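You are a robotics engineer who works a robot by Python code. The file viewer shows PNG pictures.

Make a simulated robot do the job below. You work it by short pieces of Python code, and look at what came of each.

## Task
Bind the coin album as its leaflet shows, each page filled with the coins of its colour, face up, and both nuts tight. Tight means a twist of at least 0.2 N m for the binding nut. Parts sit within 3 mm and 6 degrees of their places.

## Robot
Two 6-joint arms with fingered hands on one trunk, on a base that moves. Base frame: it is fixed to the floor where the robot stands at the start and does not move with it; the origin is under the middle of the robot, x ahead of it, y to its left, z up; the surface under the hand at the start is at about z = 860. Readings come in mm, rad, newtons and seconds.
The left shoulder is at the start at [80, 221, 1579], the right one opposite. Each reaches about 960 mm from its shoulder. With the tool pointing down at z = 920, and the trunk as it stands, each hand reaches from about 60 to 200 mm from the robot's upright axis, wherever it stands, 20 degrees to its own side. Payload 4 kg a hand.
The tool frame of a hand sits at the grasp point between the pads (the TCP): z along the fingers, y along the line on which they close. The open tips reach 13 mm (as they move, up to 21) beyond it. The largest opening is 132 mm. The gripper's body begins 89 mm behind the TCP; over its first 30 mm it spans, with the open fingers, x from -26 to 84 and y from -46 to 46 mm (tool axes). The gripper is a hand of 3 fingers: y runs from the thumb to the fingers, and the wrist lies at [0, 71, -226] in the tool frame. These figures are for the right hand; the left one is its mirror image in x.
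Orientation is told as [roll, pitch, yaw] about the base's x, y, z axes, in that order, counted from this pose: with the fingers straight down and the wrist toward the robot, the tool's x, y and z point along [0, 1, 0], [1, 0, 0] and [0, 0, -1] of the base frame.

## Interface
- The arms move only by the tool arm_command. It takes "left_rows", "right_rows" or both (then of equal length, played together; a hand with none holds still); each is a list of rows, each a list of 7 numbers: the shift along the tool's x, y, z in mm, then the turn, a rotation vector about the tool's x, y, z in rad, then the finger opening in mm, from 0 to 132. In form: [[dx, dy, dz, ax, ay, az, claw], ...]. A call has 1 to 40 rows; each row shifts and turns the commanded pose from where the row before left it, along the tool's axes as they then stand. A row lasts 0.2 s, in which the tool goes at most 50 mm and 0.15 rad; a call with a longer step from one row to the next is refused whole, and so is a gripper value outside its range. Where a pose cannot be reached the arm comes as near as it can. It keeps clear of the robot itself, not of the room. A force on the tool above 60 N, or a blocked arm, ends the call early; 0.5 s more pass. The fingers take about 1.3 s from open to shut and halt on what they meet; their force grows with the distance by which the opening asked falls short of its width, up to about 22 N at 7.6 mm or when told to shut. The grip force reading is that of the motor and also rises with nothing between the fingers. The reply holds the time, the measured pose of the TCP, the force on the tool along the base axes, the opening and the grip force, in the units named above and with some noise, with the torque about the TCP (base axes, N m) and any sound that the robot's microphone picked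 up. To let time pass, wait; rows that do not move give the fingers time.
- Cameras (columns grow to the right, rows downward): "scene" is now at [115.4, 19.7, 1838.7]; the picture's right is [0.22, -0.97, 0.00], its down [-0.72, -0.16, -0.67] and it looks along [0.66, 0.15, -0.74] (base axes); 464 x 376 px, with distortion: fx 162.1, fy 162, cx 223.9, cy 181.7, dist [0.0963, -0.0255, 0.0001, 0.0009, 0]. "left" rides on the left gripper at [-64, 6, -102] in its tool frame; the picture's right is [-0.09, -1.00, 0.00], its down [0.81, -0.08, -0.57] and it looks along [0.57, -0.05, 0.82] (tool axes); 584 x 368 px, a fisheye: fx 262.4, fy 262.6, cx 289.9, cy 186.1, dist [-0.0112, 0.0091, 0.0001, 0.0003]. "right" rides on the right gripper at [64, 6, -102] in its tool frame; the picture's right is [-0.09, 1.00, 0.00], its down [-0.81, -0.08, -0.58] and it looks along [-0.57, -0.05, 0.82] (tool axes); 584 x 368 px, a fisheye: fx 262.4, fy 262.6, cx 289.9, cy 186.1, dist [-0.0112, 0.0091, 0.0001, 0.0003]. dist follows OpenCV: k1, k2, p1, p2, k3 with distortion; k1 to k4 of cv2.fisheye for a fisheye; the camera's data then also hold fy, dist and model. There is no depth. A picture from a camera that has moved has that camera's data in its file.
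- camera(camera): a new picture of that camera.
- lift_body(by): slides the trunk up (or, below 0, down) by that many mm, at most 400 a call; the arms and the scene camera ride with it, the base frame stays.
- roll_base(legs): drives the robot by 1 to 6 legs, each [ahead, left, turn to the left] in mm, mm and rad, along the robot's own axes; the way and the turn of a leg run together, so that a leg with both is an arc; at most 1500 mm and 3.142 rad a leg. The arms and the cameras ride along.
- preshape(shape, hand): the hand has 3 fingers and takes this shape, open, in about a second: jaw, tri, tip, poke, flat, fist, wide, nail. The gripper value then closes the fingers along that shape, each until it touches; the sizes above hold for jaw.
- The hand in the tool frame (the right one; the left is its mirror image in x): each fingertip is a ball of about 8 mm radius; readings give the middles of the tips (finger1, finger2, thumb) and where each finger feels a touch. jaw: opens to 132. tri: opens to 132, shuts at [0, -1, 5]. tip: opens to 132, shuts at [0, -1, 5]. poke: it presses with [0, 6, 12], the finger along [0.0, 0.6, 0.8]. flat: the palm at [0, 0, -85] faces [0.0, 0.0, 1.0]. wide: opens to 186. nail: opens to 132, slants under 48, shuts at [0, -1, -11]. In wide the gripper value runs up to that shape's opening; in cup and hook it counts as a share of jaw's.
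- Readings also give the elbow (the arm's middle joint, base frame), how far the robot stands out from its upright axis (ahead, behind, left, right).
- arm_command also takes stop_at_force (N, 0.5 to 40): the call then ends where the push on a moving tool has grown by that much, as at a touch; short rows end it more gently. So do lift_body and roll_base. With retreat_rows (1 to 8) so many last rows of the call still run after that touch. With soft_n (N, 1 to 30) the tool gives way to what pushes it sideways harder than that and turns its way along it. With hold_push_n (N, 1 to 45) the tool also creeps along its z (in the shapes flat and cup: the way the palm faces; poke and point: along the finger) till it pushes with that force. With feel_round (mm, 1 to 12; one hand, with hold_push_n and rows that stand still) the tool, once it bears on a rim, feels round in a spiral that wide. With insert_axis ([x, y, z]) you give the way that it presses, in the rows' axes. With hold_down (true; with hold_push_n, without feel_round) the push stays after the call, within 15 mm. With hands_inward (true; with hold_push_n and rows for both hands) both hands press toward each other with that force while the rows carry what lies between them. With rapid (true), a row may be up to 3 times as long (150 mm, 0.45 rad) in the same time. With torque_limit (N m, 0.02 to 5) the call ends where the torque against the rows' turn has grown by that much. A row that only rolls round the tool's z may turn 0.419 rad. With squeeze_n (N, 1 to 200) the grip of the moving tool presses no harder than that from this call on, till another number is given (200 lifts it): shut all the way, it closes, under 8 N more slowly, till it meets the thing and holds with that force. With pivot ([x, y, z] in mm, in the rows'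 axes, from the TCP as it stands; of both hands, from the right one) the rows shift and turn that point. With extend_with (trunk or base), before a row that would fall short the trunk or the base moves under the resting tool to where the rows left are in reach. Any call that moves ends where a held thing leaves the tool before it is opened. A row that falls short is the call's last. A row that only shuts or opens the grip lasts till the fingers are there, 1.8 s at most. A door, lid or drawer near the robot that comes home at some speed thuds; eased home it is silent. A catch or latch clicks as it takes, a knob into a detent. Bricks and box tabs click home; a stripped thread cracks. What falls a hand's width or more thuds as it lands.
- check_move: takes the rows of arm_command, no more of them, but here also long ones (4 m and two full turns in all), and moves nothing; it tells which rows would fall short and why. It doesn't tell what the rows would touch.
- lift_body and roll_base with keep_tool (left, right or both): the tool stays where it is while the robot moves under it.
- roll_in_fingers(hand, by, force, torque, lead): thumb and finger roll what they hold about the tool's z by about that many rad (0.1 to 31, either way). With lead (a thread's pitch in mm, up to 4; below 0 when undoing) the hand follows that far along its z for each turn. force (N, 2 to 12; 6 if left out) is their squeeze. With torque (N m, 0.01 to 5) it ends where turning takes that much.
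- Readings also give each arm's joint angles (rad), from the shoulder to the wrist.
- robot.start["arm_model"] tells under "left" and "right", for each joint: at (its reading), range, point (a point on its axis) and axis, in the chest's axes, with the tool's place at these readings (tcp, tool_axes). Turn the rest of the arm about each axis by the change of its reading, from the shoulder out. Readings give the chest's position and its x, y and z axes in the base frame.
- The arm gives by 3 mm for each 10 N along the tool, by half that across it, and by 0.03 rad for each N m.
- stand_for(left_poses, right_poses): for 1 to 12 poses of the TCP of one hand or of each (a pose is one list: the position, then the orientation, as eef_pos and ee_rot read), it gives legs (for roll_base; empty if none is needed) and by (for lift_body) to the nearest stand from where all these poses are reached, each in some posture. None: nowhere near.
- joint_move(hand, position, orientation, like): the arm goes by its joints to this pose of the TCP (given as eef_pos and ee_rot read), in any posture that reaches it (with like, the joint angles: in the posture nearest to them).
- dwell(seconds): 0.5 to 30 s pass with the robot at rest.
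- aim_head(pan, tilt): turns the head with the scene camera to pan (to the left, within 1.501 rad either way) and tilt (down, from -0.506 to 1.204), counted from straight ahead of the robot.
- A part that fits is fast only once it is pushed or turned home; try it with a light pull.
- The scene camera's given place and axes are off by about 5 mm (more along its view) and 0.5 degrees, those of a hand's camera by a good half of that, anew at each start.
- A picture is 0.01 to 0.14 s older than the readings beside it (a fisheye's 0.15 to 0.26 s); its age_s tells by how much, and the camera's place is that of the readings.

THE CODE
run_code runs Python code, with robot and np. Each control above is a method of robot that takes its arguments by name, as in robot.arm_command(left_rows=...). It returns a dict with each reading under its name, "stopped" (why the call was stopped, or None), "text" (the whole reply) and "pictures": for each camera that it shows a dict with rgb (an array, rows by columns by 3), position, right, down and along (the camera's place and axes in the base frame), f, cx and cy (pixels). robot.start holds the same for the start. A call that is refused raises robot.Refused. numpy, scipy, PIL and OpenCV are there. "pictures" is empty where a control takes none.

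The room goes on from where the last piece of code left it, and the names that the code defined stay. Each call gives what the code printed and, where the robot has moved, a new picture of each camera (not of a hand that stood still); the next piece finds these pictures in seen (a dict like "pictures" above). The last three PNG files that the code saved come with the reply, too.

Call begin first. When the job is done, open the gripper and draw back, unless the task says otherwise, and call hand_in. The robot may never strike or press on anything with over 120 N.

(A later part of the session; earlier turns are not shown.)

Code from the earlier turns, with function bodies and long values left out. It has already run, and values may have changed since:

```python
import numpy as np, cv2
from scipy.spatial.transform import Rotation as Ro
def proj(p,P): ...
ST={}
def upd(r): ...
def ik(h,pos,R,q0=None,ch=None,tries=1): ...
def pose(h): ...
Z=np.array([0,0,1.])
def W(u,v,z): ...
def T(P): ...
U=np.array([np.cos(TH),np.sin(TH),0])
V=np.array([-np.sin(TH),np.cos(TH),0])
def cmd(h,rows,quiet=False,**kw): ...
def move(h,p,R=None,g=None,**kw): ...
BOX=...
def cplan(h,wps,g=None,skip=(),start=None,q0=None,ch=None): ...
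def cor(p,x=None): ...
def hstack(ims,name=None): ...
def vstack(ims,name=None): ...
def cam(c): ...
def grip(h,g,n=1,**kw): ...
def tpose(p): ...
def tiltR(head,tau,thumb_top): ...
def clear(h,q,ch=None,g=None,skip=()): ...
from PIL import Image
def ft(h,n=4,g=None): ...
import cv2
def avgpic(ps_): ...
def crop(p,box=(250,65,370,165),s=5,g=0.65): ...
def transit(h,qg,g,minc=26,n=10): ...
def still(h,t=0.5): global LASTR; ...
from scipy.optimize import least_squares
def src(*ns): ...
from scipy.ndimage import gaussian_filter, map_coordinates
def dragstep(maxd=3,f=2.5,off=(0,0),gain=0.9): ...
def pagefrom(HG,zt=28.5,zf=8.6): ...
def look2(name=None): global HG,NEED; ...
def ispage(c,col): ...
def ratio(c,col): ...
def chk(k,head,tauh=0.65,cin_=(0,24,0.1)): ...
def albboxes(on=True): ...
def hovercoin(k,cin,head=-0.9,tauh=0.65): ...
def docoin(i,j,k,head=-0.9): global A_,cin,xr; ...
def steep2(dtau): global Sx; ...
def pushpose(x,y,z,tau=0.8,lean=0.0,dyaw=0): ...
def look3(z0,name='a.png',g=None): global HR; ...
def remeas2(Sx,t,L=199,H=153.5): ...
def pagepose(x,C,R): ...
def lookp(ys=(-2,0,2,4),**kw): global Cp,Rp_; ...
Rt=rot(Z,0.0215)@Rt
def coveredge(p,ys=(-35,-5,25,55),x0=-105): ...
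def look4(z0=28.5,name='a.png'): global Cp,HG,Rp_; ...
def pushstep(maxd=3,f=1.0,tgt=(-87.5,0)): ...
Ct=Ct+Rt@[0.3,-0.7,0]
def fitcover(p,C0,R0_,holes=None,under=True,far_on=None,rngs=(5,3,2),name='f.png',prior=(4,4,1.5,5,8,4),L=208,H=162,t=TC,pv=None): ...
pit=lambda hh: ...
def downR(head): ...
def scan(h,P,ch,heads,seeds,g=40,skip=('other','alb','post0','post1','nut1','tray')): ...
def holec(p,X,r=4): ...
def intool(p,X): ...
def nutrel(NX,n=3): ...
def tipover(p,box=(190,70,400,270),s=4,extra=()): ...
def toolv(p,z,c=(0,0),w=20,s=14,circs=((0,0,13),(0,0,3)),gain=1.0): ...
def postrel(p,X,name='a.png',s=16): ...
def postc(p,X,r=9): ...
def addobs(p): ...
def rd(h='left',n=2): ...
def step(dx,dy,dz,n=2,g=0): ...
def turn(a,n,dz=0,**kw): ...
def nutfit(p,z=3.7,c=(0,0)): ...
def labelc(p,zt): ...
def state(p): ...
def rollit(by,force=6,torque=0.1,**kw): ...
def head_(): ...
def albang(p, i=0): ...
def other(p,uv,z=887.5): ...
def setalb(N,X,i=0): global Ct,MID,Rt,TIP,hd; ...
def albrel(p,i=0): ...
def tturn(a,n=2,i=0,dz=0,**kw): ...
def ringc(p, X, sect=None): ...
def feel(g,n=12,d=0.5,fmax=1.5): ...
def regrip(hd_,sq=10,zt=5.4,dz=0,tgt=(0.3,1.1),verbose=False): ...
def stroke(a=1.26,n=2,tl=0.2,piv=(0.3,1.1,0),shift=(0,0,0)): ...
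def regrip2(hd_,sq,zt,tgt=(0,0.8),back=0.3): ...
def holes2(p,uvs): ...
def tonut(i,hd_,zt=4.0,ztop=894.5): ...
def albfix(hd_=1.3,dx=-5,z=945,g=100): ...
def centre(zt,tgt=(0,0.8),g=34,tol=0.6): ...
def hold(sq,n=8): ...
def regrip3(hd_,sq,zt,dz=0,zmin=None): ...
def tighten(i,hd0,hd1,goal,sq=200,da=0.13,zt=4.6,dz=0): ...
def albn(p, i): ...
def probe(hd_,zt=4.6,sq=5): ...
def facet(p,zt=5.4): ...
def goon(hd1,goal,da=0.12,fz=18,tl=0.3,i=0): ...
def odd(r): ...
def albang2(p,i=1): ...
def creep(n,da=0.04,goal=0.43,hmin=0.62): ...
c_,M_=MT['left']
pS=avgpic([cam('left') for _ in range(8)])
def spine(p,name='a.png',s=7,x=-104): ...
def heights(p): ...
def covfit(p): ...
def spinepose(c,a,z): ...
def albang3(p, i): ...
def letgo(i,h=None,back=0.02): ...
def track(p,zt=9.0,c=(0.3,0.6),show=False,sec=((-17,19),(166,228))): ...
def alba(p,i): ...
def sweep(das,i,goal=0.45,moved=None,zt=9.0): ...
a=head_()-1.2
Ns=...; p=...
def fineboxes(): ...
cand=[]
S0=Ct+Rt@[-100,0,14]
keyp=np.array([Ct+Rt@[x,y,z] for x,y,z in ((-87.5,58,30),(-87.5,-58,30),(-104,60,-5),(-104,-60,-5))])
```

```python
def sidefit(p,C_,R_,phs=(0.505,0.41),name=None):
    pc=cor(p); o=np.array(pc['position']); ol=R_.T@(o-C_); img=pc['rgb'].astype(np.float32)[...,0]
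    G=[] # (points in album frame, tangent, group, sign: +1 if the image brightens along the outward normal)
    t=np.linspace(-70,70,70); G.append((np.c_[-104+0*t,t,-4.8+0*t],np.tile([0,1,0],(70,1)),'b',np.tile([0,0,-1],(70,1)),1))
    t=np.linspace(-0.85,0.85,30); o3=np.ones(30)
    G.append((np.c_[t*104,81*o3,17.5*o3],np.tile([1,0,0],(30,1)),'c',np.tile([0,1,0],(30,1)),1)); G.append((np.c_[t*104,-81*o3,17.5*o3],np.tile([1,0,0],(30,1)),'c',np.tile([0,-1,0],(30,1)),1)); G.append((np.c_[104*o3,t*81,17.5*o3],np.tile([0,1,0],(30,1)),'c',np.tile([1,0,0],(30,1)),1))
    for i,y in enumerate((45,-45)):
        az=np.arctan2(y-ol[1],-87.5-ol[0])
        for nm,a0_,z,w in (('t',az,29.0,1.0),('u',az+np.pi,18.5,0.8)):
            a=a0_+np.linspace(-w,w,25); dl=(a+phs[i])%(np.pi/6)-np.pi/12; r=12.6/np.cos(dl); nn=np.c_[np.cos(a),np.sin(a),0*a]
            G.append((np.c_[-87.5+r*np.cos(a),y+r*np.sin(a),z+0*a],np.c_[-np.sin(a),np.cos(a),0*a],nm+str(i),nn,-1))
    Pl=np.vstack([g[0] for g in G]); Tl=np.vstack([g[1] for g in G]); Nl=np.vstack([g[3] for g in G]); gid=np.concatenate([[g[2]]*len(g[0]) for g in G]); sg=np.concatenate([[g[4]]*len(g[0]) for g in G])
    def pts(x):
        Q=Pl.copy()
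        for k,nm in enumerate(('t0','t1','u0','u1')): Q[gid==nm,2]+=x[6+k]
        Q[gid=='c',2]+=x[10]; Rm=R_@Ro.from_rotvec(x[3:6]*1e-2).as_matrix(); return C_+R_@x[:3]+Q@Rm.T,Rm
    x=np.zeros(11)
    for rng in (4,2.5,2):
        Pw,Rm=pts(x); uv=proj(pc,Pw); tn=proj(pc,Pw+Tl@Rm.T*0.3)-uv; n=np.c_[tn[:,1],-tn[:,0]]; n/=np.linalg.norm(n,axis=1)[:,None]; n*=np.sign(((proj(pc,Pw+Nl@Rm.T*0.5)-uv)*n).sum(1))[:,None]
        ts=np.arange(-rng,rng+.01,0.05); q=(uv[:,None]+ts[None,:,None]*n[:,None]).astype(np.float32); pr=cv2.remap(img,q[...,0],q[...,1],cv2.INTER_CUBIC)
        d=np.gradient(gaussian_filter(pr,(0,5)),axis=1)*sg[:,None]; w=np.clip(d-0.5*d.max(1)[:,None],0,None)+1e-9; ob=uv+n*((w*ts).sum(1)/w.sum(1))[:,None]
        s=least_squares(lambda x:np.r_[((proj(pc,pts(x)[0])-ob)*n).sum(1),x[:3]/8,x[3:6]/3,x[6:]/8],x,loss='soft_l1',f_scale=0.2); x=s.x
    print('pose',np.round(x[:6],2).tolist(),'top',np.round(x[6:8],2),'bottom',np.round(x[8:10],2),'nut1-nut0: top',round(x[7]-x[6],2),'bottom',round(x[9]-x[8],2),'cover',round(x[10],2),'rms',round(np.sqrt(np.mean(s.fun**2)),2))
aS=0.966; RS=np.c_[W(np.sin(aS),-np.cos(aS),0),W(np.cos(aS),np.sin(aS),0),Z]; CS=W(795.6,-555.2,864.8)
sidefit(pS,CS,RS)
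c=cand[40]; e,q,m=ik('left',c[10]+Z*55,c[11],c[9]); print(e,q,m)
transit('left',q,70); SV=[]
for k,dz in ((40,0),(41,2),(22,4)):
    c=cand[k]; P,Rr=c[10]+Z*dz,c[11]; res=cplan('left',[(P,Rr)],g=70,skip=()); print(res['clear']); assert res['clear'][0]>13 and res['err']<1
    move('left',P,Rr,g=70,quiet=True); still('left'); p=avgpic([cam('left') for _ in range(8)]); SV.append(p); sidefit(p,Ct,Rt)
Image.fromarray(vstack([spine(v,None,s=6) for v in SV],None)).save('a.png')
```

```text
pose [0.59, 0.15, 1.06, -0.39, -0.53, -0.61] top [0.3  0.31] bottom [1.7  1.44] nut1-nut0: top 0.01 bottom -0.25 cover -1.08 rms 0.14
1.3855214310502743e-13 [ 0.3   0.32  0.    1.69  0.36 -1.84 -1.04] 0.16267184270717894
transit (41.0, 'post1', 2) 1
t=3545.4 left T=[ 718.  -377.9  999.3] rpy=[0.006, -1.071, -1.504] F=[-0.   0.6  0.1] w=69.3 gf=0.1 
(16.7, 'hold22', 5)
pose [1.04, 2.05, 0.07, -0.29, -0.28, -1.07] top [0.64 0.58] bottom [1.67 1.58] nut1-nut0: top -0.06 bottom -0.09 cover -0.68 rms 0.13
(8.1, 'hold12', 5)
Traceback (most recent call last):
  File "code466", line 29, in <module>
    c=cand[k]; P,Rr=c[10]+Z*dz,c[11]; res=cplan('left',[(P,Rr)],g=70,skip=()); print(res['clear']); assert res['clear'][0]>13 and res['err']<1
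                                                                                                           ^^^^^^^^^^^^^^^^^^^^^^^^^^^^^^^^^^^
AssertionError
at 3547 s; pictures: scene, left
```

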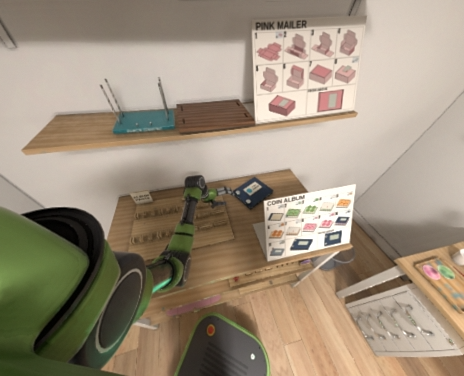

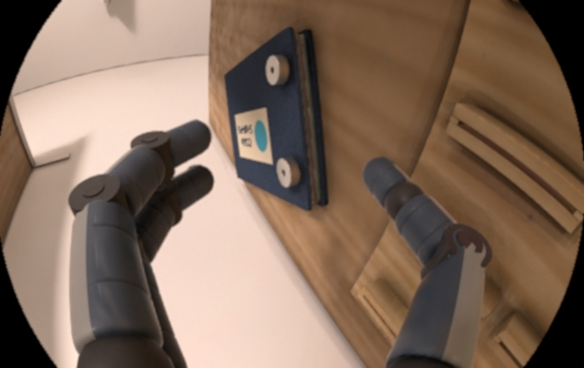

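```python
P,R=pose('left'); move('left',P+Z*55,R,g=40,quiet=True)
for k in [k for k in BOX if k.startswith('al') or k.startswith('post')]: BOX.pop(k)
albboxes()
N=Ct+Rt@[-87.5,-45,0]; N[2]=960
e,q,m=ik('left',N,downR(1.3),np.array([-0.08,0.63,0,1.18,0.58,-1.42,2.1])); print(e,q,m)
transit('left',q,40); grip('left',34,2,quiet=True)
tonut(1,1.2,zt=4.4)
def phase1(n=2):
    for k in range(n):
        still('left'); p=avgpic([cam('left') for _ in range(3)]); Ns=albang2(p,1)
    setalb(*Ns)
phase1()
def attempt(i,h0,n,goal=0.48,push=3.0,da=0.03,z=901.0):
    p=still('left'); regrip3(h0,200,6.6,dz=float(np.clip(tpose(p)[0][2]-z,-2,2))); grip('left',0,2,quiet=True)
    cmd('left',[[0,0,push/3,0,0,0,0]]*3,quiet=True); r=robot.dwell(seconds=0.5); upd(r); print('pushed',r['left_mean force'],r.get('left_touch'))
    return sweep([da]*n,i,goal=goal)
p=attempt(1,1.68,18)
```

```text
9.19206220429101e-13 [-0.05  0.67  0.    1.16  0.63 -1.53  2.05] 0.4764044737903135
transit (54.7, 'post1', 2) 1
t=3554.9 left T=[ 701.8 -500.6  962.7] rpy=[0.001, 0.0, 1.295] F=[ 0.2 -0.2  0.6] w=40.6 gf=0.0 
ring [-1.34  1.92 21.43] R 12.59 T [ 706.3 -501.   894.5]
(0.097, 0.15, array([-0.2,  1.1]))
album a 0.475 head 1.204 facet (0.093, 0.16, array([1. , 1.1])) nut phase on album 0.411 dist 90.3 z 902.8
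album a 0.475 head 1.204 facet (0.092, 0.16, array([1. , 1.1])) nut phase on album 0.411 dist 90.4 z 902.9
album centre [ 784.6 -557.4  864.8] a 0.475
centred [-0.2  0.3] [ 705.3 -501.7  900.8] (0.045, 0.19, array([-0.2,  0.3]))
grip 22.3 15.2 [0.0, 0.37, 5.72] [[-7.4, 11.1, 12.6], [7.9, 9.9, 11.1], [-1.9, -10.8, 10.9]]
pushed [-2.05, 0.49, 10.77] [[-6.2, 10.4, 11.1], [8.6, 9.9, 11.6], [-1.8, -10.8, 9.7]]
start phase 0.448
head 1.674 F [  1.2   2.  -11. ] Tz 0 -0.053 dy 1.0 nut 0.0 [0.2 0.2] 0.07 alb nan 
head 1.653 F [  1.7   2.1 -11.3] Tz 0.12 0.08 dy 1.0 nut -0.024 [0.4 0.1] 0.06 alb nan 
head 1.623 F [  1.5   1.9 -13. ] Tz 0.14 0.147 dy 1.0 nut -0.02 [0.4 0.1] 0.08 alb nan 
head 1.592 F [  0.7   1.2 -10.6] Tz 0.11 0.133 dy 1.0 nut -0.03 [0.1 0.4] 0.1 alb nan 
head 1.559 F [  2.2  -0.4 -12.2] Tz 0.16 0.127 dy 1.0 nut -0.013 [-0.1 -0.1] 0.06 alb nan 
head 1.535 F [  3.    0.6 -12.4] Tz 0.16 0.193 dy 1.0 nut -0.004 [-0.1 -0.1] 0.06 alb nan 
head 1.509 F [  2.3   1.7 -13.4] Tz 0.36 0.373 dy 1.0 nut -0.008 [-0.  0.] 0.08 alb nan 
head 1.479 F [  0.8  -1.1 -12.5] Tz 0.32 0.317 dy 1.0 nut -0.041 [-0.3 -0.2] 0.09 alb nan 
head 1.449 F [  3.4  -0.2 -12.9] Tz 0.38 0.327 dy 1.0 nut -0.076 [-0.6  0. ] 0.09 alb nan 
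head 1.419 F [  3.1   0.2 -12.7] Tz 0.37 0.357 dy 2.5 nut -0.125 [-0.7 -0.2] 0.06 alb nan 
head 1.391 F [  3.5  -0.2 -12.4] Tz 0.38 0.32 dy 2.5 nut -0.093 [-1.2  0.2] 0.05 alb nan 
head 1.354 F [  0.8  -0.7 -12. ] Tz 0.28 0.313 dy 2.0 nut -0.084 [-1.5  0.4] 0.07 alb nan 
head 1.329 F [  1.    1.1 -12.9] Tz 0.28 0.29 dy 1.9 nut -0.057 [-1.9  0.7] 0.05 alb nan 
head 1.297 F [  2.8  -0.3 -13.2] Tz 0.25 0.323 dy 2.7 nut -0.054 [-2.1  1.1] 0.02 alb nan 
head 1.272 F [  3.1  -0.5 -12.5] Tz 0.32 0.31 dy 2.7 nut -0.077 [-2.1  0.9] 0.06 alb nan 
head 1.237 F [  3.   -0.5 -13. ] Tz 0.33 0.257 dy 2.7 nut -0.042 [-2.7  1.3] 0.04 alb nan 
head 1.204 F [  3.5   0.9 -13. ] Tz 0.28 0.26 dy 2.7 nut -0.071 [-2.9  1.2] 0.05 alb nan 
head 1.178 F [  3.7   1.2 -13.4] Tz 0.25 0.257 dy 4.3 nut -0.061 [-3.2  1.5] 0.05 alb nan 
head 1.141 F [  5.8   1.2 -13.1] Tz 0.26 0.27 dy 5.1 nut -0.059 [-3.4  1.5] 0.04 alb nan
at 3610 s; pictures: scene, left
```

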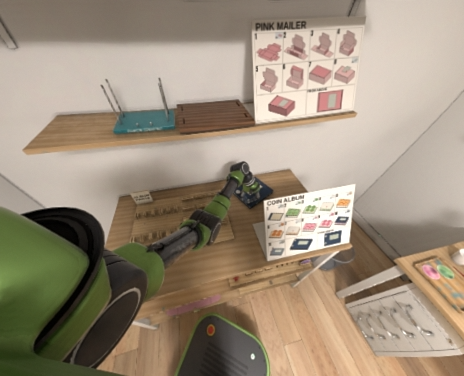

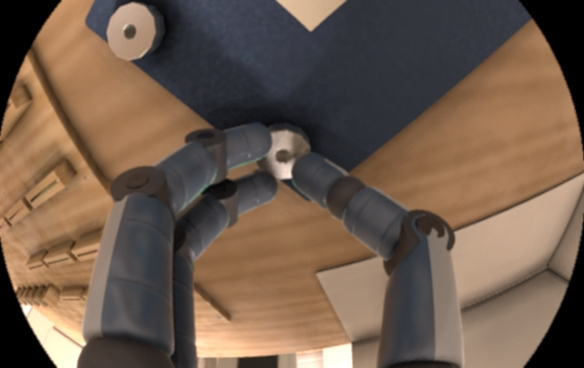

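```python
def release1():
    cmd('left',[[0,0,-1.5,0,0,-0.02,0]],quiet=True,pivot=[0,0.8,0]); grip('left',36,3,quiet=True)
    a=head_()-1.2; n=max(1,int(np.ceil(abs(a)/0.14))); cmd('left',[[0,0,-1.5/n,0,0,a/n,36]]*n,quiet=True)
    p=still('left'); q=facet(p,6.6)[2]; cmd('left',[[q[0],q[1]-0.8,0,0,0,0,36]],quiet=True); phase1()
release1()
p=attempt(1,0.89+np.pi/3,14); release1()
```

```text
album a 0.468 head 1.197 facet (0.112, 0.16, array([-0.4,  1.3])) nut phase on album 0.43 dist 90.6 z 900.6
album a 0.468 head 1.197 facet (0.112, 0.17, array([-0.4,  1.3])) nut phase on album 0.43 dist 90.6 z 900.7
album centre [ 788.3 -558.7  864.8] a 0.468
centred [0.1 0.5] [ 709.9 -502.3  901.6] (-0.208, 0.18, array([0.1, 0.5]))
grip 21.8 16.8 [-2.14, 0.86, 5.61] [[-8.5, 8.9, 11.0], [8.6, 10.5, 9.5], [0.5, -11.8, 10.3]]
pushed [-2.68, 0.81, 11.08] [[-7.7, 9.8, 11.3], [8.1, 10.9, 10.0], [1.0, -12.0, 11.4]]
start phase 0.412
head 1.942 F [  0.9   2.8 -11. ] Tz 0 0.023 dy -0.4 nut 0.0 [-0.1 -0.2] 0.03 alb nan 
head 1.921 F [  0.8   4.5 -11.3] Tz 0.21 0.197 dy -0.4 nut 0.008 [ 0.  -0.1] 0.05 alb nan 
head 1.889 F [ -0.1   1.8 -10.6] Tz 0.21 0.187 dy -0.4 nut 0.005 [-0.1 -0.2] 0.06 alb nan 
head 1.863 F [ -0.4   1.3 -10. ] Tz 0.2 0.167 dy 0.1 nut 0.014 [-0.2 -0.3] 0.06 alb nan 
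head 1.826 F [  0.3   2.  -11.4] Tz 0.19 0.183 dy 0.1 nut 0.01 [-0.2 -0.1] 0.06 alb nan 
head 1.797 F [  0.4   3.  -11.8] Tz 0.18 0.2 dy 0.1 nut -0.003 [-0.4 -0.1] 0.05 alb nan 
head 1.768 F [  0.3   1.8 -12.2] Tz 0.18 0.17 dy 0.1 nut 0.017 [-0.4 -0.1] 0.03 alb nan 
head 1.739 F [  0.8   2.3 -12.4] Tz 0.18 0.187 dy 0.1 nut -0.004 [-0.7 -0.2] 0.08 alb nan 
head 1.709 F [  0.3   2.5 -11.9] Tz 0.19 0.143 dy 0.1 nut 0.041 [-0.9  0. ] 0.05 alb nan 
head 1.678 F [  0.6   2.1 -12.4] Tz 0.18 0.163 dy 2.0 nut 0.023 [-1.1 -0.1] 0.06 alb nan 
head 1.648 F [  3.    3.1 -12.6] Tz 0.18 0.163 dy 2.0 nut 0.028 [-1.4  0.2] 0.07 alb nan 
head 1.619 F [  2.9   2.9 -12.1] Tz 0.15 0.17 dy 2.0 nut 0.051 [-1.5  0.1] 0.07 alb nan 
head 1.589 F [  3.2   2.6 -12.1] Tz 0.23 0.157 dy 2.0 nut 0.018 [-1.8  0.2] 0.08 alb nan 
head 1.555 F [  4.6   1.2 -12.9] Tz 0.12 0.14 dy 3.7 nut 0.03 [-2.  -0.3] 0.09 alb nan 
head 1.522 F [  5.2   0.9 -12.8] Tz 0.14 0.153 dy 3.7 nut 0.026 [-2.2 -0.1] 0.09 alb nan 
album a 0.451 head 1.205 facet (0.095, 0.16, array([ 1.6, -0.5])) nut phase on album 0.387 dist 91.2 z 902.9
album a 0.448 head 1.205 facet (0.103, 0.16, array([1.8, 0.3])) nut phase on album 0.393 dist 91.2 z 903.0
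album centre [ 788.4 -561.5  864.8] a 0.448
at 3664 s; pictures: scene, left
```

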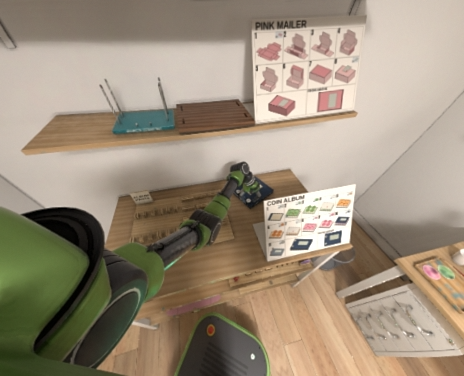

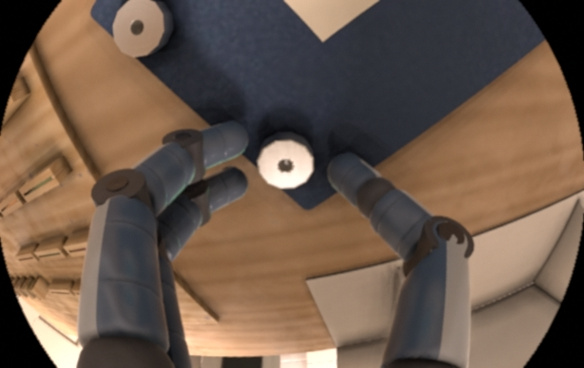

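```python
def attempt(i,h0,n,goal=0.5,push=3.0,da=0.03,z=901.0,dx=0.0,fz=30):
    p=still('left'); grip('left',32,2,quiet=True); a=head_()-h0; m=max(1,int(np.ceil(abs(a)/0.14)))
    cmd('left',[[0,0,0,0,0,a/m,32]]*m,quiet=True); p=still('left'); cmd('left',[[0,0,float(np.clip(tpose(p)[0][2]-z,-2.5,2.5)),0,0,0,32]],quiet=True)
    centre(6.6,tgt=(dx,0.5),g=32,tol=0.6); grip('left',0,9,squeeze_n=200,quiet=True)
    cmd('left',[[0,0,push/5,0,0,0,0]]*5,quiet=True); r=robot.dwell(seconds=0.5); upd(r); print('pushed',r['left_mean force'],r.get('left_touch'),r['left_fingertips'])
    c=(0.3,0.3); ph0=None; best=0
    for k in range(n+1):
        Td=0; o={}
        if k: r=cmd('left',[[0,0,0,0,0,da,0]],quiet=True,pivot=[0,0.8,0]); Td=r['left_wrist_torque'][2]; o=odd(r)
        F,Tq,_,_=ft('left',2); R=pose('left')[1]; Ft=R.T@F; f=np.array(ST['left_fingertips']); dy=f[0,1]-f[1,1]; t=(Td+2*Tq[2])/3; best=max(best,t)
        p=avgpic([cam('left') for _ in range(2)]); kk=track(p,9.0,c); c=kk[1]; tR=tpose(p)[1]; hh=np.arctan2(tR[:,1]@V,tR[:,1]@U); ph=kk[0]-hh
        if ph0 is None: ph0=ph; last=0
        last+=((ph-ph0-last+np.pi/12)%(np.pi/6)-np.pi/12)
        print('head',round(hh,3),'F',np.round(Ft,1),'Tz',Td,round(Tq[2],3),'dy',round(dy,1),'nut',round(last,3),kk[1],o or '')
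        if t>goal or abs(Ft[2])>fz or o or abs(dy)>5 or t<best-0.12: break
    return p
def release1(up=3):
    cmd('left',[[0,0,-up/2,0,0,-0.01,0]]*2,quiet=True,pivot=[0,0.8,0]); grip('left',36,3,quiet=True)
    a=head_()-1.2; n=max(1,int(np.ceil(abs(a)/0.14))); cmd('left',[[0,0,0,0,0,a/n,36]]*n,quiet=True)
    p=still('left'); dz=float(np.clip(tpose(p)[0][2]-900.6,-6,3)); cmd('left',[[0,0,dz,0,0,0,36]],quiet=True)
    p=still('left'); q=facet(p,6.6)[2]; cmd('left',[[q[0],q[1]-0.8,0,0,0,0,36]],quiet=True); phase1()
p=attempt(1,1.54,14,push=8,dx=0.8); release1(7)
```

```text
centred [0.3 0.5] [ 710.4 -504.5  901.8] (-0.08, 0.18, array([0.3, 0.5]))
pushed [-5.22, 1.93, 21.96] [[-6.4, 9.5, 12.1], [6.9, 11.1, 11.6], [-2.8, -10.2, 10.5]] [[-10.8, 13.1, 3.6], [12.4, 12.3, 4.9], [0.3, -11.5, 1.5]]
head 1.538 F [  3.2   4.2 -21.5] Tz 0 -0.075 dy 0.8 nut 0.0 [ 0.3 -0.2] 
head 1.515 F [  3.3   3.9 -21.2] Tz 0.17 0.145 dy 0.8 nut -0.015 [ 0.3 -0.3] 
head 1.49 F [  3.7   3.6 -19.2] Tz 0.26 0.275 dy 0.8 nut -0.026 [0.  0.2] 
head 1.463 F [  3.7   1.1 -19.5] Tz 0.37 0.395 dy 0.8 nut -0.019 [-0.  -0.1] 
head 1.436 F [  3.7   1.2 -19.9] Tz 0.39 0.4 dy 0.8 nut -0.016 [-0.2 -0.1] 
head 1.4 F [  3.8   1.8 -19.3] Tz 0.41 0.4 dy 1.2 nut -0.084 [-0.7  0.3] 
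head 1.368 F [  3.9   1.2 -21.2] Tz 0.4 0.375 dy 1.4 nut -0.109 [-0.9  0.5] 
head 1.339 F [  3.8   1.5 -21.4] Tz 0.36 0.38 dy 1.4 nut -0.09 [-1.3  0.6] 
head 1.312 F [  3.1  -0.6 -21.2] Tz 0.36 0.41 dy 2.6 nut -0.085 [-1.5  1. ] 
head 1.282 F [  5.5  -0.5 -21.3] Tz 0.42 0.375 dy 2.6 nut -0.095 [-1.7  0.5] 
head 1.253 F [  4.6  -0.5 -21.2] Tz 0.42 0.385 dy 3.4 nut -0.053 [-2.1  1.2] 
head 1.219 F [  4.5  -0.4 -21.3] Tz 0.38 0.335 dy 3.4 nut -0.074 [-2.4  1.4] 
head 1.194 F [  5.4  -0.5 -21.6] Tz 0.39 0.34 dy 3.4 nut -0.061 [-2.7  1.5] 
head 1.159 F [  5.9   1.4 -21.9] Tz 0.29 0.29 dy 4.2 nut -0.091 [-2.9  1.5] 
head 1.131 F [  7.2   1.3 -21.7] Tz 0.3 0.32 dy 4.2 nut -0.073 [-3.2  1.7] 
album a 0.449 head 1.199 facet (0.122, 0.15, array([-0. ,  1.2])) nut phase on album 0.42 dist 90.4 z 901.0
album a 0.447 head 1.199 facet (0.122, 0.16, array([0.1, 1.1])) nut phase on album 0.418 dist 90.4 z 901.0
album centre [ 791.7 -564.1  864.8] a 0.447
at 3705 s; pictures: scene, left
```

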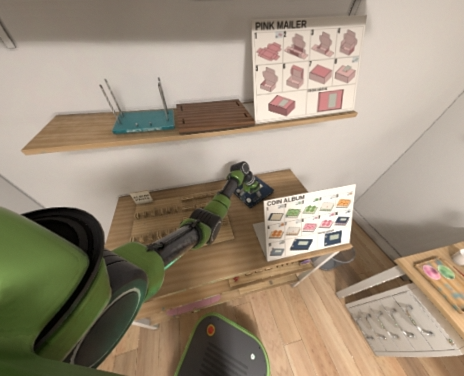

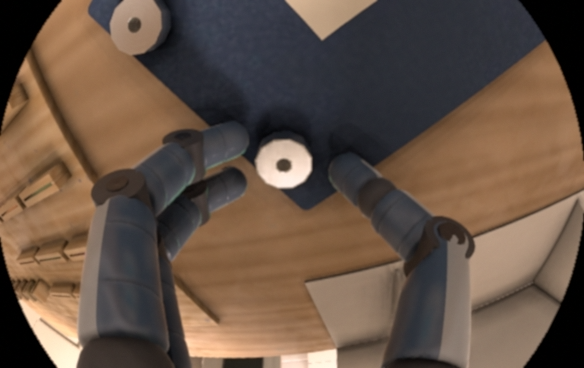

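```python
cmd('left',[[0,0,-10,0,0,0,34]]*3,quiet=True)
tonut(0,1.5,zt=4.4)
P,R=pose('left'); print(cplan('left',[(P-Z*8,downR(1.6)),(P-Z*8,downR(1.25))],g=20,skip=('alb','post0','post1','table')))
p=attempt(0,1.62,7,push=8,dx=0.8,goal=0.44)
```

```text
ring [-1.22  2.51 22.95] R 12.64 T [ 795.8 -467.3  894.5]
(0.004, 0.16, array([-1. ,  1.3]))
{'err': np.float64(0.9), 'margin': np.float64(0.18), 'clear': (67.8, 'wall', 9), 'q': array([ 0.08,  1.06,  0.  ,  0.21,  0.74, -1.2 ,  1.55]), 'jump': np.float64(0.26)}
centred [0.8 0.3] [ 796.8 -466.5  901.5] (0.121, 0.18, array([0.8, 0.3]))
pushed [-3.08, 0.66, 19.64] [[-7.0, 9.7, 12.0], [7.8, 12.6, 11.7], [4.0, -10.5, 9.7]] [[-11.7, 11.9, 3.7], [11.9, 13.8, 4.2], [0.1, -11.0, 0.6]]
head 1.621 F [  2.4   2.5 -19.5] Tz 0 0.055 dy -1.9 nut 0.0 [1.4 0. ] 
head 1.603 F [  2.1   2.5 -18. ] Tz 0.35 0.34 dy -1.9 nut 0.012 [1.3 0.1] 
head 1.573 F [  3.1   2.1 -19.1] Tz 0.41 0.405 dy -0.4 nut 0.042 [1.1 0.6] 
head 1.543 F [  2.4   2.4 -19.4] Tz 0.41 0.385 dy -0.4 nut 0.012 [0.7 0.6] 
head 1.512 F [  3.4   1.1 -19.6] Tz 0.38 0.405 dy 0.6 nut 0.034 [0.5 0.8] 
head 1.481 F [  4.5   0.4 -19.2] Tz 0.38 0.37 dy 0.6 nut 0.072 [0.1 0.9] 
head 1.45 F [  3.6   0.6 -18.1] Tz 0.4 0.315 dy 0.6 nut 0.051 [-0.3  1. ] 
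head 1.423 F [  3.5  -1.  -18.1] Tz 0.39 0.335 dy 0.6 nut 0.054 [-0.5  1. ]
at 3732 s; pictures: scene, left
```

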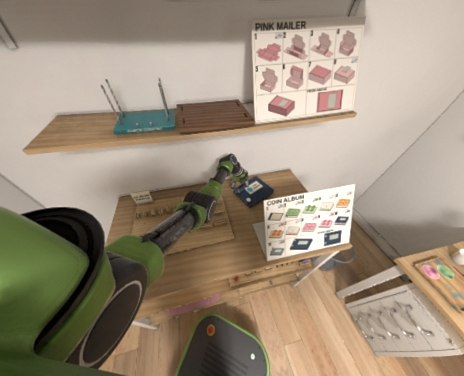

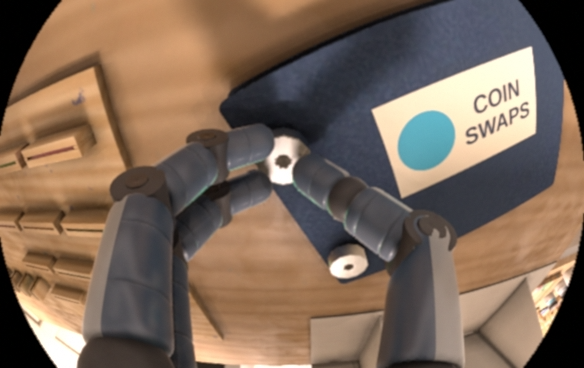

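```python
cmd('left',[[0,0,-3.5,0,0,0,0]]*2,quiet=True); print(ft('left',2)[:2])
grip('left',38,3,quiet=True)
p=still('left'); dz=float(np.clip(tpose(p)[0][2]-901,-6,3)); cmd('left',[[0,0,dz,0,0,head_()-1.3,38]],quiet=True)
for k in range(2):
    still('left'); p=avgpic([cam('left') for _ in range(3)]); Ns=albang3(p,0)
setalb(*Ns)
```

```text
(array([-0.67, -1.47,  7.15]), array([-0.07, -0.04,  0.25]))
album a 0.43 n 78 head 1.286 facet (-0.194, 0.16, array([0.2, 0.6])) phase 0.52 z 899.2
album a 0.431 n 78 head 1.288 facet (-0.193, 0.17, array([-0.9,  0.7])) phase 0.521 z 897.9
album centre [ 793.6 -566.   864.8] a 0.431
at 3738 s; pictures: scene, left
```

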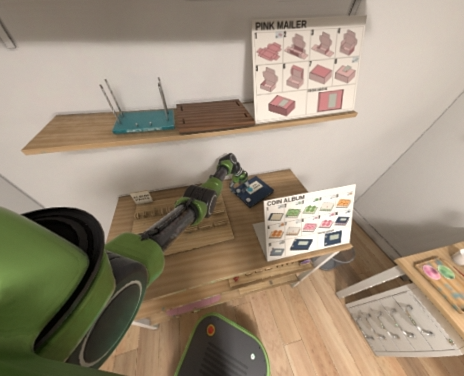

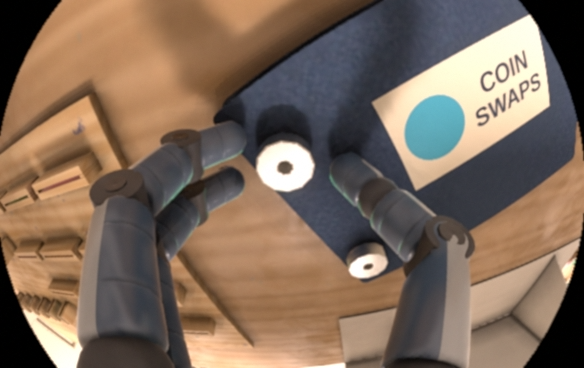

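```python
cmd('left',[[0,0,-10,0,0,0,34]]*3,quiet=True)
tonut(1,1.2,zt=4.4); phase1(1)
def run(i,das,goal=0.5,moved=None,fz=30,zt=9.0,drop=0.15):
    c=(0.3,0.3); ph0=None; best=0
    for da in [0]+list(das):
        Td=0; o={}
        if da: r=cmd('left',[[0,0,0,0,0,da,0]],quiet=True,pivot=[0,0.8,0]); Td=r['left_wrist_torque'][2]; o=odd(r)
        F,Tq,_,_=ft('left',2); R=pose('left')[1]; Ft=R.T@F; f=np.array(ST['left_fingertips']); dy=f[0,1]-f[1,1]; t=abs(Td+2*Tq[2])/3; best=max(best,t) if da else 0
        p=avgpic([cam('left') for _ in range(2)]); kk=track(p,zt,c); c=kk[1]; tR=tpose(p)[1]; hh=np.arctan2(tR[:,1]@V,tR[:,1]@U); ph=kk[0]-hh
        if ph0 is None: ph0=ph; last=0
        last+=((ph-ph0-last+np.pi/12)%(np.pi/6)-np.pi/12)
        print('head',round(hh,3),'F',np.round(Ft,1),'Tz',Td,round(Tq[2],3),'dy',round(dy,1),'nut',round(last,3),kk[1],o or '')
        if t>goal or abs(Ft[2])>fz or o or abs(dy)>5 or t<best-drop or (moved and abs(last)>moved): break
    return p
def take(h0,push=3.0,z=901.0,dx=0.0,sq=200,zt=6.6):
    grip('left',32,2,quiet=True); a=head_()-h0; m=max(1,int(np.ceil(abs(a)/0.14)))
    cmd('left',[[0,0,0,0,0,a/m,32]]*m,quiet=True); p=still('left'); cmd('left',[[0,0,float(np.clip(tpose(p)[0][2]-z,-2.5,2.5)),0,0,0,32]],quiet=True)
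    centre(zt,tgt=(dx,0.5),g=32,tol=0.6); grip('left',0,9,squeeze_n=sq,quiet=True)
    if push: cmd('left',[[0,0,push/5,0,0,0,0]]*5,quiet=True)
    r=robot.dwell(seconds=0.5); upd(r); print('held',r['left_mean force'],r.get('left_touch'),r['left_width'])
take(1.2,push=4)
p=run(1,[-0.03]*18,goal=0.45,moved=0.2)
```

```text
ring [-0.28  4.07 21.52] R 12.61 T [ 715.2 -503.8  894.5]
(0.134, 0.16, array([0.9, 0.9]))
album a 0.426 head 1.202 facet (0.139, 0.15, array([1. , 0.9])) nut phase on album 0.411 dist 89.7 z 901.2
album centre [ 791.9 -565.1  864.8] a 0.426
centred [0.1 0.1] [ 716.2 -503.7  902. ] (0.139, 0.14, array([0.1, 0.1]))
held [-2.87, 3.42, 13.2] [[-7.8, 9.3, 11.9], [7.5, 10.8, 11.0], [1.4, -11.9, 11.2]] 16.3
head 1.204 F [  2.3   4.  -13.5] Tz 0 0.01 dy -1.0 nut 0.0 [ 0.9 -0.5] 
head 1.229 F [  0.9   3.3 -12.8] Tz -0.07 -0.115 dy -1.8 nut -0.011 [ 1.1 -0.6] 
head 1.255 F [  0.4   3.  -12.6] Tz -0.14 -0.115 dy -1.8 nut -0.039 [ 1.4 -0.6] 
head 1.284 F [  0.4   2.  -12.3] Tz -0.14 -0.115 dy -3.1 nut -0.037 [ 1.5 -0.3] 
head 1.315 F [  0.7   1.9 -13. ] Tz -0.11 -0.09 dy -3.1 nut -0.047 [ 1.7 -0.7] 
head 1.345 F [ -2.2   1.6 -11.7] Tz -0.09 -0.085 dy -3.1 nut -0.059 [ 2.  -0.7] 
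head 1.375 F [ -0.5   1.2 -12.6] Tz -0.08 -0.085 dy -3.1 nut -0.084 [ 2.3 -0.9] 
head 1.406 F [ -2.4   1.4 -11.8] Tz -0.13 -0.085 dy -3.9 nut -0.019 [ 2.5 -0.6] 
head 1.432 F [ -2.6   1.4 -11.8] Tz -0.12 -0.13 dy -3.9 nut -0.127 [ 2.8 -0.9] 
head 1.461 F [ -1.3   0.8 -11.5] Tz -0.14 -0.135 dy -4.7 nut 0.008 [ 3.  -0.7] 
head 1.493 F [ -2.5   0.7 -11.1] Tz -0.22 -0.24 dy -4.7 nut 0.117 [ 3.2 -0.6] 
head 1.521 F [ -2.2   0.1 -13.6] Tz -0.29 -0.265 dy -4.7 nut -0.064 [3.2 0.6] 
head 1.55 F [ -2.4   0.1 -11.5] Tz -0.25 -0.245 dy -4.7 nut -0.282 [ 3.5 -0.4]
at 3774 s; pictures: scene, left
```

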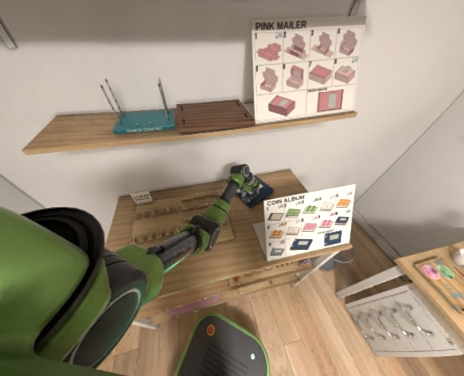

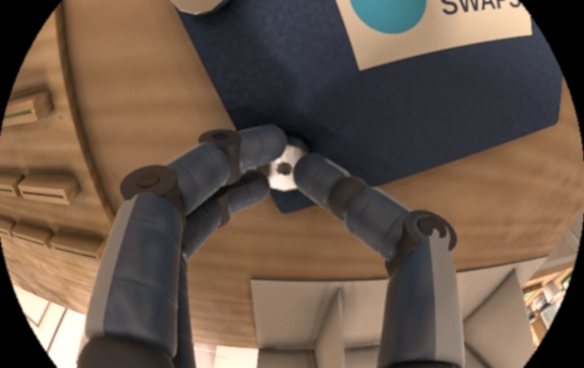

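```python
src('release1','attempt','take','run','phase1','tonut')
```

```text
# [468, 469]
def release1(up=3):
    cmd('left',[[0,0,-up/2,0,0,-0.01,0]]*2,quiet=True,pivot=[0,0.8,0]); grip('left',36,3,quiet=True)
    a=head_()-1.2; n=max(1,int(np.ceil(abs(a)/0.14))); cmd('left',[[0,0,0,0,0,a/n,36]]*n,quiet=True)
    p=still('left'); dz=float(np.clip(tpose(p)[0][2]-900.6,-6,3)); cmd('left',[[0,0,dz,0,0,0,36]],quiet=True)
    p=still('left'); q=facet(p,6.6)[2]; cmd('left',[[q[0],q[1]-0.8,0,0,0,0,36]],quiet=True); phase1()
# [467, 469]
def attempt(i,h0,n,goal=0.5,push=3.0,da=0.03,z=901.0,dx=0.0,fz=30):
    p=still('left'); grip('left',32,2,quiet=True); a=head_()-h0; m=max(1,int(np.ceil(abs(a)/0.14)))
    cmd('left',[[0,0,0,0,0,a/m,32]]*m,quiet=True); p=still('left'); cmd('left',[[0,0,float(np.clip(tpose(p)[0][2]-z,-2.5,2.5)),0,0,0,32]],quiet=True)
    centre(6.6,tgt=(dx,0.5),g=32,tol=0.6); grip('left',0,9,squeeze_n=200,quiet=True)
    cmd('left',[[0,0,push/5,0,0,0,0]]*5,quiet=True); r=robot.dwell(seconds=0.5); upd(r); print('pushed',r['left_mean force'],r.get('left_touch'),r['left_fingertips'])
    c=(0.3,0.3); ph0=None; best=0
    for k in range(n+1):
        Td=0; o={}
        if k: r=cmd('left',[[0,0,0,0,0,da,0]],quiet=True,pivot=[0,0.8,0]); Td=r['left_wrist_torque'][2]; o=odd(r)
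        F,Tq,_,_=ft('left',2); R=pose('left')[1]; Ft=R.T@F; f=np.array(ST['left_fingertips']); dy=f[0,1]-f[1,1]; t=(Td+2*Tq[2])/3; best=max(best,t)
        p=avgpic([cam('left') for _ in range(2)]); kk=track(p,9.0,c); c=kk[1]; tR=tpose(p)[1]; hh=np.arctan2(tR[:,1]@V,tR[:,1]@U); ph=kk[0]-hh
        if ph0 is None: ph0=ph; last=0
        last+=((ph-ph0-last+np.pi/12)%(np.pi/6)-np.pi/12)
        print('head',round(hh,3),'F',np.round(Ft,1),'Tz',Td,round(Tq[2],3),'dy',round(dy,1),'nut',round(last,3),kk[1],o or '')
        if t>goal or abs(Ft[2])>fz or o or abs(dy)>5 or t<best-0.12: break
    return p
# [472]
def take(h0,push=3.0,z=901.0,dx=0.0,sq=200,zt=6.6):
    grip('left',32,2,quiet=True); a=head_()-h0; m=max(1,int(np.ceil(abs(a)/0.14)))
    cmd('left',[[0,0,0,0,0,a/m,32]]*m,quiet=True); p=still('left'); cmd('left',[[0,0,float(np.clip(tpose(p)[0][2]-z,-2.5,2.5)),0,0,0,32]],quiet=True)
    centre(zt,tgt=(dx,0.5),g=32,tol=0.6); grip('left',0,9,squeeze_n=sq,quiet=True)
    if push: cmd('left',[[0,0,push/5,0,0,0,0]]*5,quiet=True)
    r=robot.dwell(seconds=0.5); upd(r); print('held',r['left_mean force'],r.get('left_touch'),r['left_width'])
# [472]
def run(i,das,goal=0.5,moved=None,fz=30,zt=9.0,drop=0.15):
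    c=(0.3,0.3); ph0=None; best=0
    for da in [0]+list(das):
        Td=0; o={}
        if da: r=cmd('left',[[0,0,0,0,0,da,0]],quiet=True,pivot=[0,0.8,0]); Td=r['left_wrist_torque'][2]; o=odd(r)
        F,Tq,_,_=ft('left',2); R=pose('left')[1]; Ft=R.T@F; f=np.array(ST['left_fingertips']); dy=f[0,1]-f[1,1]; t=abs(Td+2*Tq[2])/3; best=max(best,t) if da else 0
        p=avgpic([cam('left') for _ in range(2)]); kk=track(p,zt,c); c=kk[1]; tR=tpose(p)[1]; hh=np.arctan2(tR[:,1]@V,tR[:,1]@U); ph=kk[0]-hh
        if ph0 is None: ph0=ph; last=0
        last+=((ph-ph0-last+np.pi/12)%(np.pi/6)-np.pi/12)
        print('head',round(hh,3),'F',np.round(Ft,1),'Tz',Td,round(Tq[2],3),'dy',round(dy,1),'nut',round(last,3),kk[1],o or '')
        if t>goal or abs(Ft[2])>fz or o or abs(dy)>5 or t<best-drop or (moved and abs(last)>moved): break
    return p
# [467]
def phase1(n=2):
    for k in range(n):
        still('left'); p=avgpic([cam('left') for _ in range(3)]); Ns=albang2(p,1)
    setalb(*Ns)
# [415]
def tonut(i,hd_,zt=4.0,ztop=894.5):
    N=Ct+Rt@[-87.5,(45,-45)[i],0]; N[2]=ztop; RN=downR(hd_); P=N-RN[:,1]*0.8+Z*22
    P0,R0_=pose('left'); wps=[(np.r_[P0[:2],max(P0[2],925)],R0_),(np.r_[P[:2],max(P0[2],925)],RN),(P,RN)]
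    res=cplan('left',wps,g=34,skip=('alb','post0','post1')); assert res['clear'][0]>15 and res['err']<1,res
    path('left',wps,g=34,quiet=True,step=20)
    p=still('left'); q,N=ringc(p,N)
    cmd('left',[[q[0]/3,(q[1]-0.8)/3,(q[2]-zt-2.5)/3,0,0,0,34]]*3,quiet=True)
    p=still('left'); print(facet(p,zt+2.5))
at 3774 s; pictures: none, as the robot has not moved
```

```python
print(ft('left',3), head_())
cmd('left',[[0,0,0,0,0,0.02,0]]*2,quiet=True,pivot=[0,0.8,0])
print(ft('left',3))
cmd('left',[[0,0,-1.5,0,0,0.0,0]]*2,quiet=True,pivot=[0,0.8,0]); grip('left',36,3,quiet=True)
a=head_()-1.2; n=max(1,int(np.ceil(abs(a)/0.14))); cmd('left',[[0,0,0,0,0,a/n,36]]*n,quiet=True)
p=still('left'); dz=float(np.clip(tpose(p)[0][2]-900.6,-6,3)); cmd('left',[[0,0,dz,0,0,0,36]],quiet=True)
p=still('left'); q=facet(p,6.6)[2]; print(q); cmd('left',[[q[0],q[1]-0.8,0,0,0,0,36]],quiet=True); phase1()
```

```text
(array([ 1.72,  1.41, 11.56]), array([ 0.01,  0.03, -0.25]), array([0.09, 0.25, 0.16]), array([0.01, 0.03, 0.01])) 1.5490000000000002
(array([ 1.44,  1.2 , 13.51]), array([-0.03,  0.02,  0.03]), array([0.3 , 0.13, 0.19]), array([0.01, 0.01, 0.  ]))
[ 1.7 -1.4]
album a 0.436 head 1.199 facet (0.116, 0.17, array([-0.1,  0.6])) nut phase on album 0.4 dist 90.3 z 901.0
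album a 0.439 head 1.199 facet (0.121, 0.16, array([-0.1,  0.5])) nut phase on album 0.408 dist 90.2 z 901.0
album centre [ 792.5 -564.8  864.8] a 0.439
at 3784 s; pictures: scene, left
```

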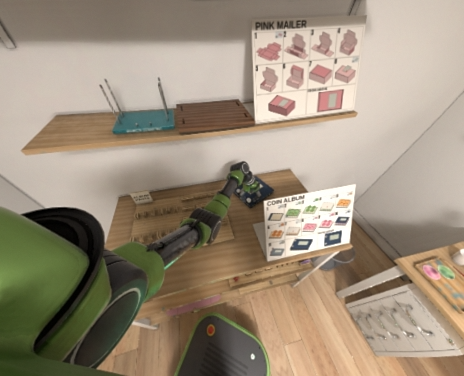

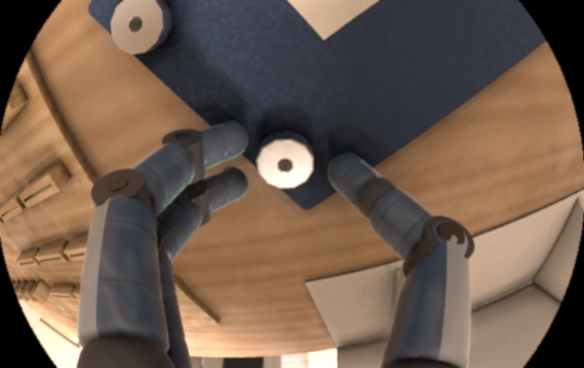

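```python
p=attempt(1,1.52,8,goal=0.38,push=8,dx=0.8)
```

```text
centred [1.  0.6] [ 716.1 -506.5  902.3] (-0.09, 0.18, array([1. , 0.6]))
pushed [-4.6, 1.82, 18.17] [[-6.6, 9.3, 12.5], [6.7, 12.1, 14.1], [-1.8, -11.8, 11.4]] [[-12.0, 10.5, 4.0], [11.8, 14.2, 4.9], [0.2, -11.1, 2.6]]
head 1.513 F [  2.6   3.5 -18.2] Tz 0 -0.025 dy -2.9 nut 0.0 [ 1.3 -0.6] 
head 1.491 F [  3.4   3.2 -17.7] Tz 0.2 0.19 dy -2.9 nut 0.053 [ 1.4 -0.9] 
head 1.466 F [  4.    3.5 -17.7] Tz 0.31 0.285 dy -2.9 nut -0.021 [ 1.2 -0.4] 
head 1.444 F [  4.3   3.1 -18.1] Tz 0.43 0.375 dy -2.9 nut -0.035 [ 1. -1.]
at 3802 s; pictures: scene, left
```

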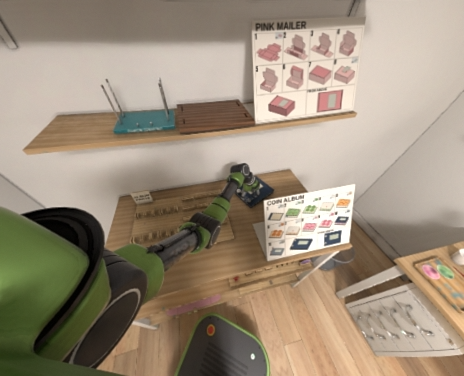

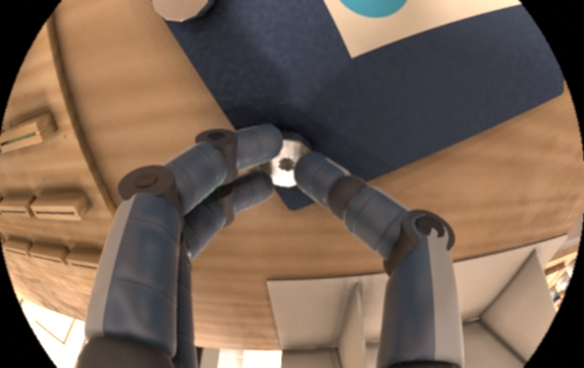

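```python
cmd('left',[[0,0,-2,0,0,0.0,0]]*2,quiet=True,pivot=[0,0.8,0]); print(ft('left',2)[:2]); grip('left',36,3,quiet=True)
a=head_()-1.2; n=max(1,int(np.ceil(abs(a)/0.14))); cmd('left',[[0,0,0,0,0,a/n,36]]*n,quiet=True)
p=still('left'); dz=float(np.clip(tpose(p)[0][2]-900.6,-6,3)); cmd('left',[[0,0,dz,0,0,0,36]],quiet=True)
p=still('left'); q=facet(p,6.6)[2]; print(q); cmd('left',[[q[0],q[1]-0.8,0,0,0,0,36]],quiet=True); phase1()
```

```text
(array([-4.3 ,  0.67, 12.56]), array([0.01, 0.07, 0.38]))
[ 1.  -1.7]
album a 0.436 head 1.187 facet (0.12, 0.16, array([-0. ,  1.4])) nut phase on album 0.417 dist 90.3 z 900.1
album a 0.435 head 1.187 facet (0.119, 0.17, array([-0. ,  1.5])) nut phase on album 0.415 dist 90.3 z 900.1
album centre [ 791.7 -566.6  864.8] a 0.435
at 3810 s; pictures: scene, left
```

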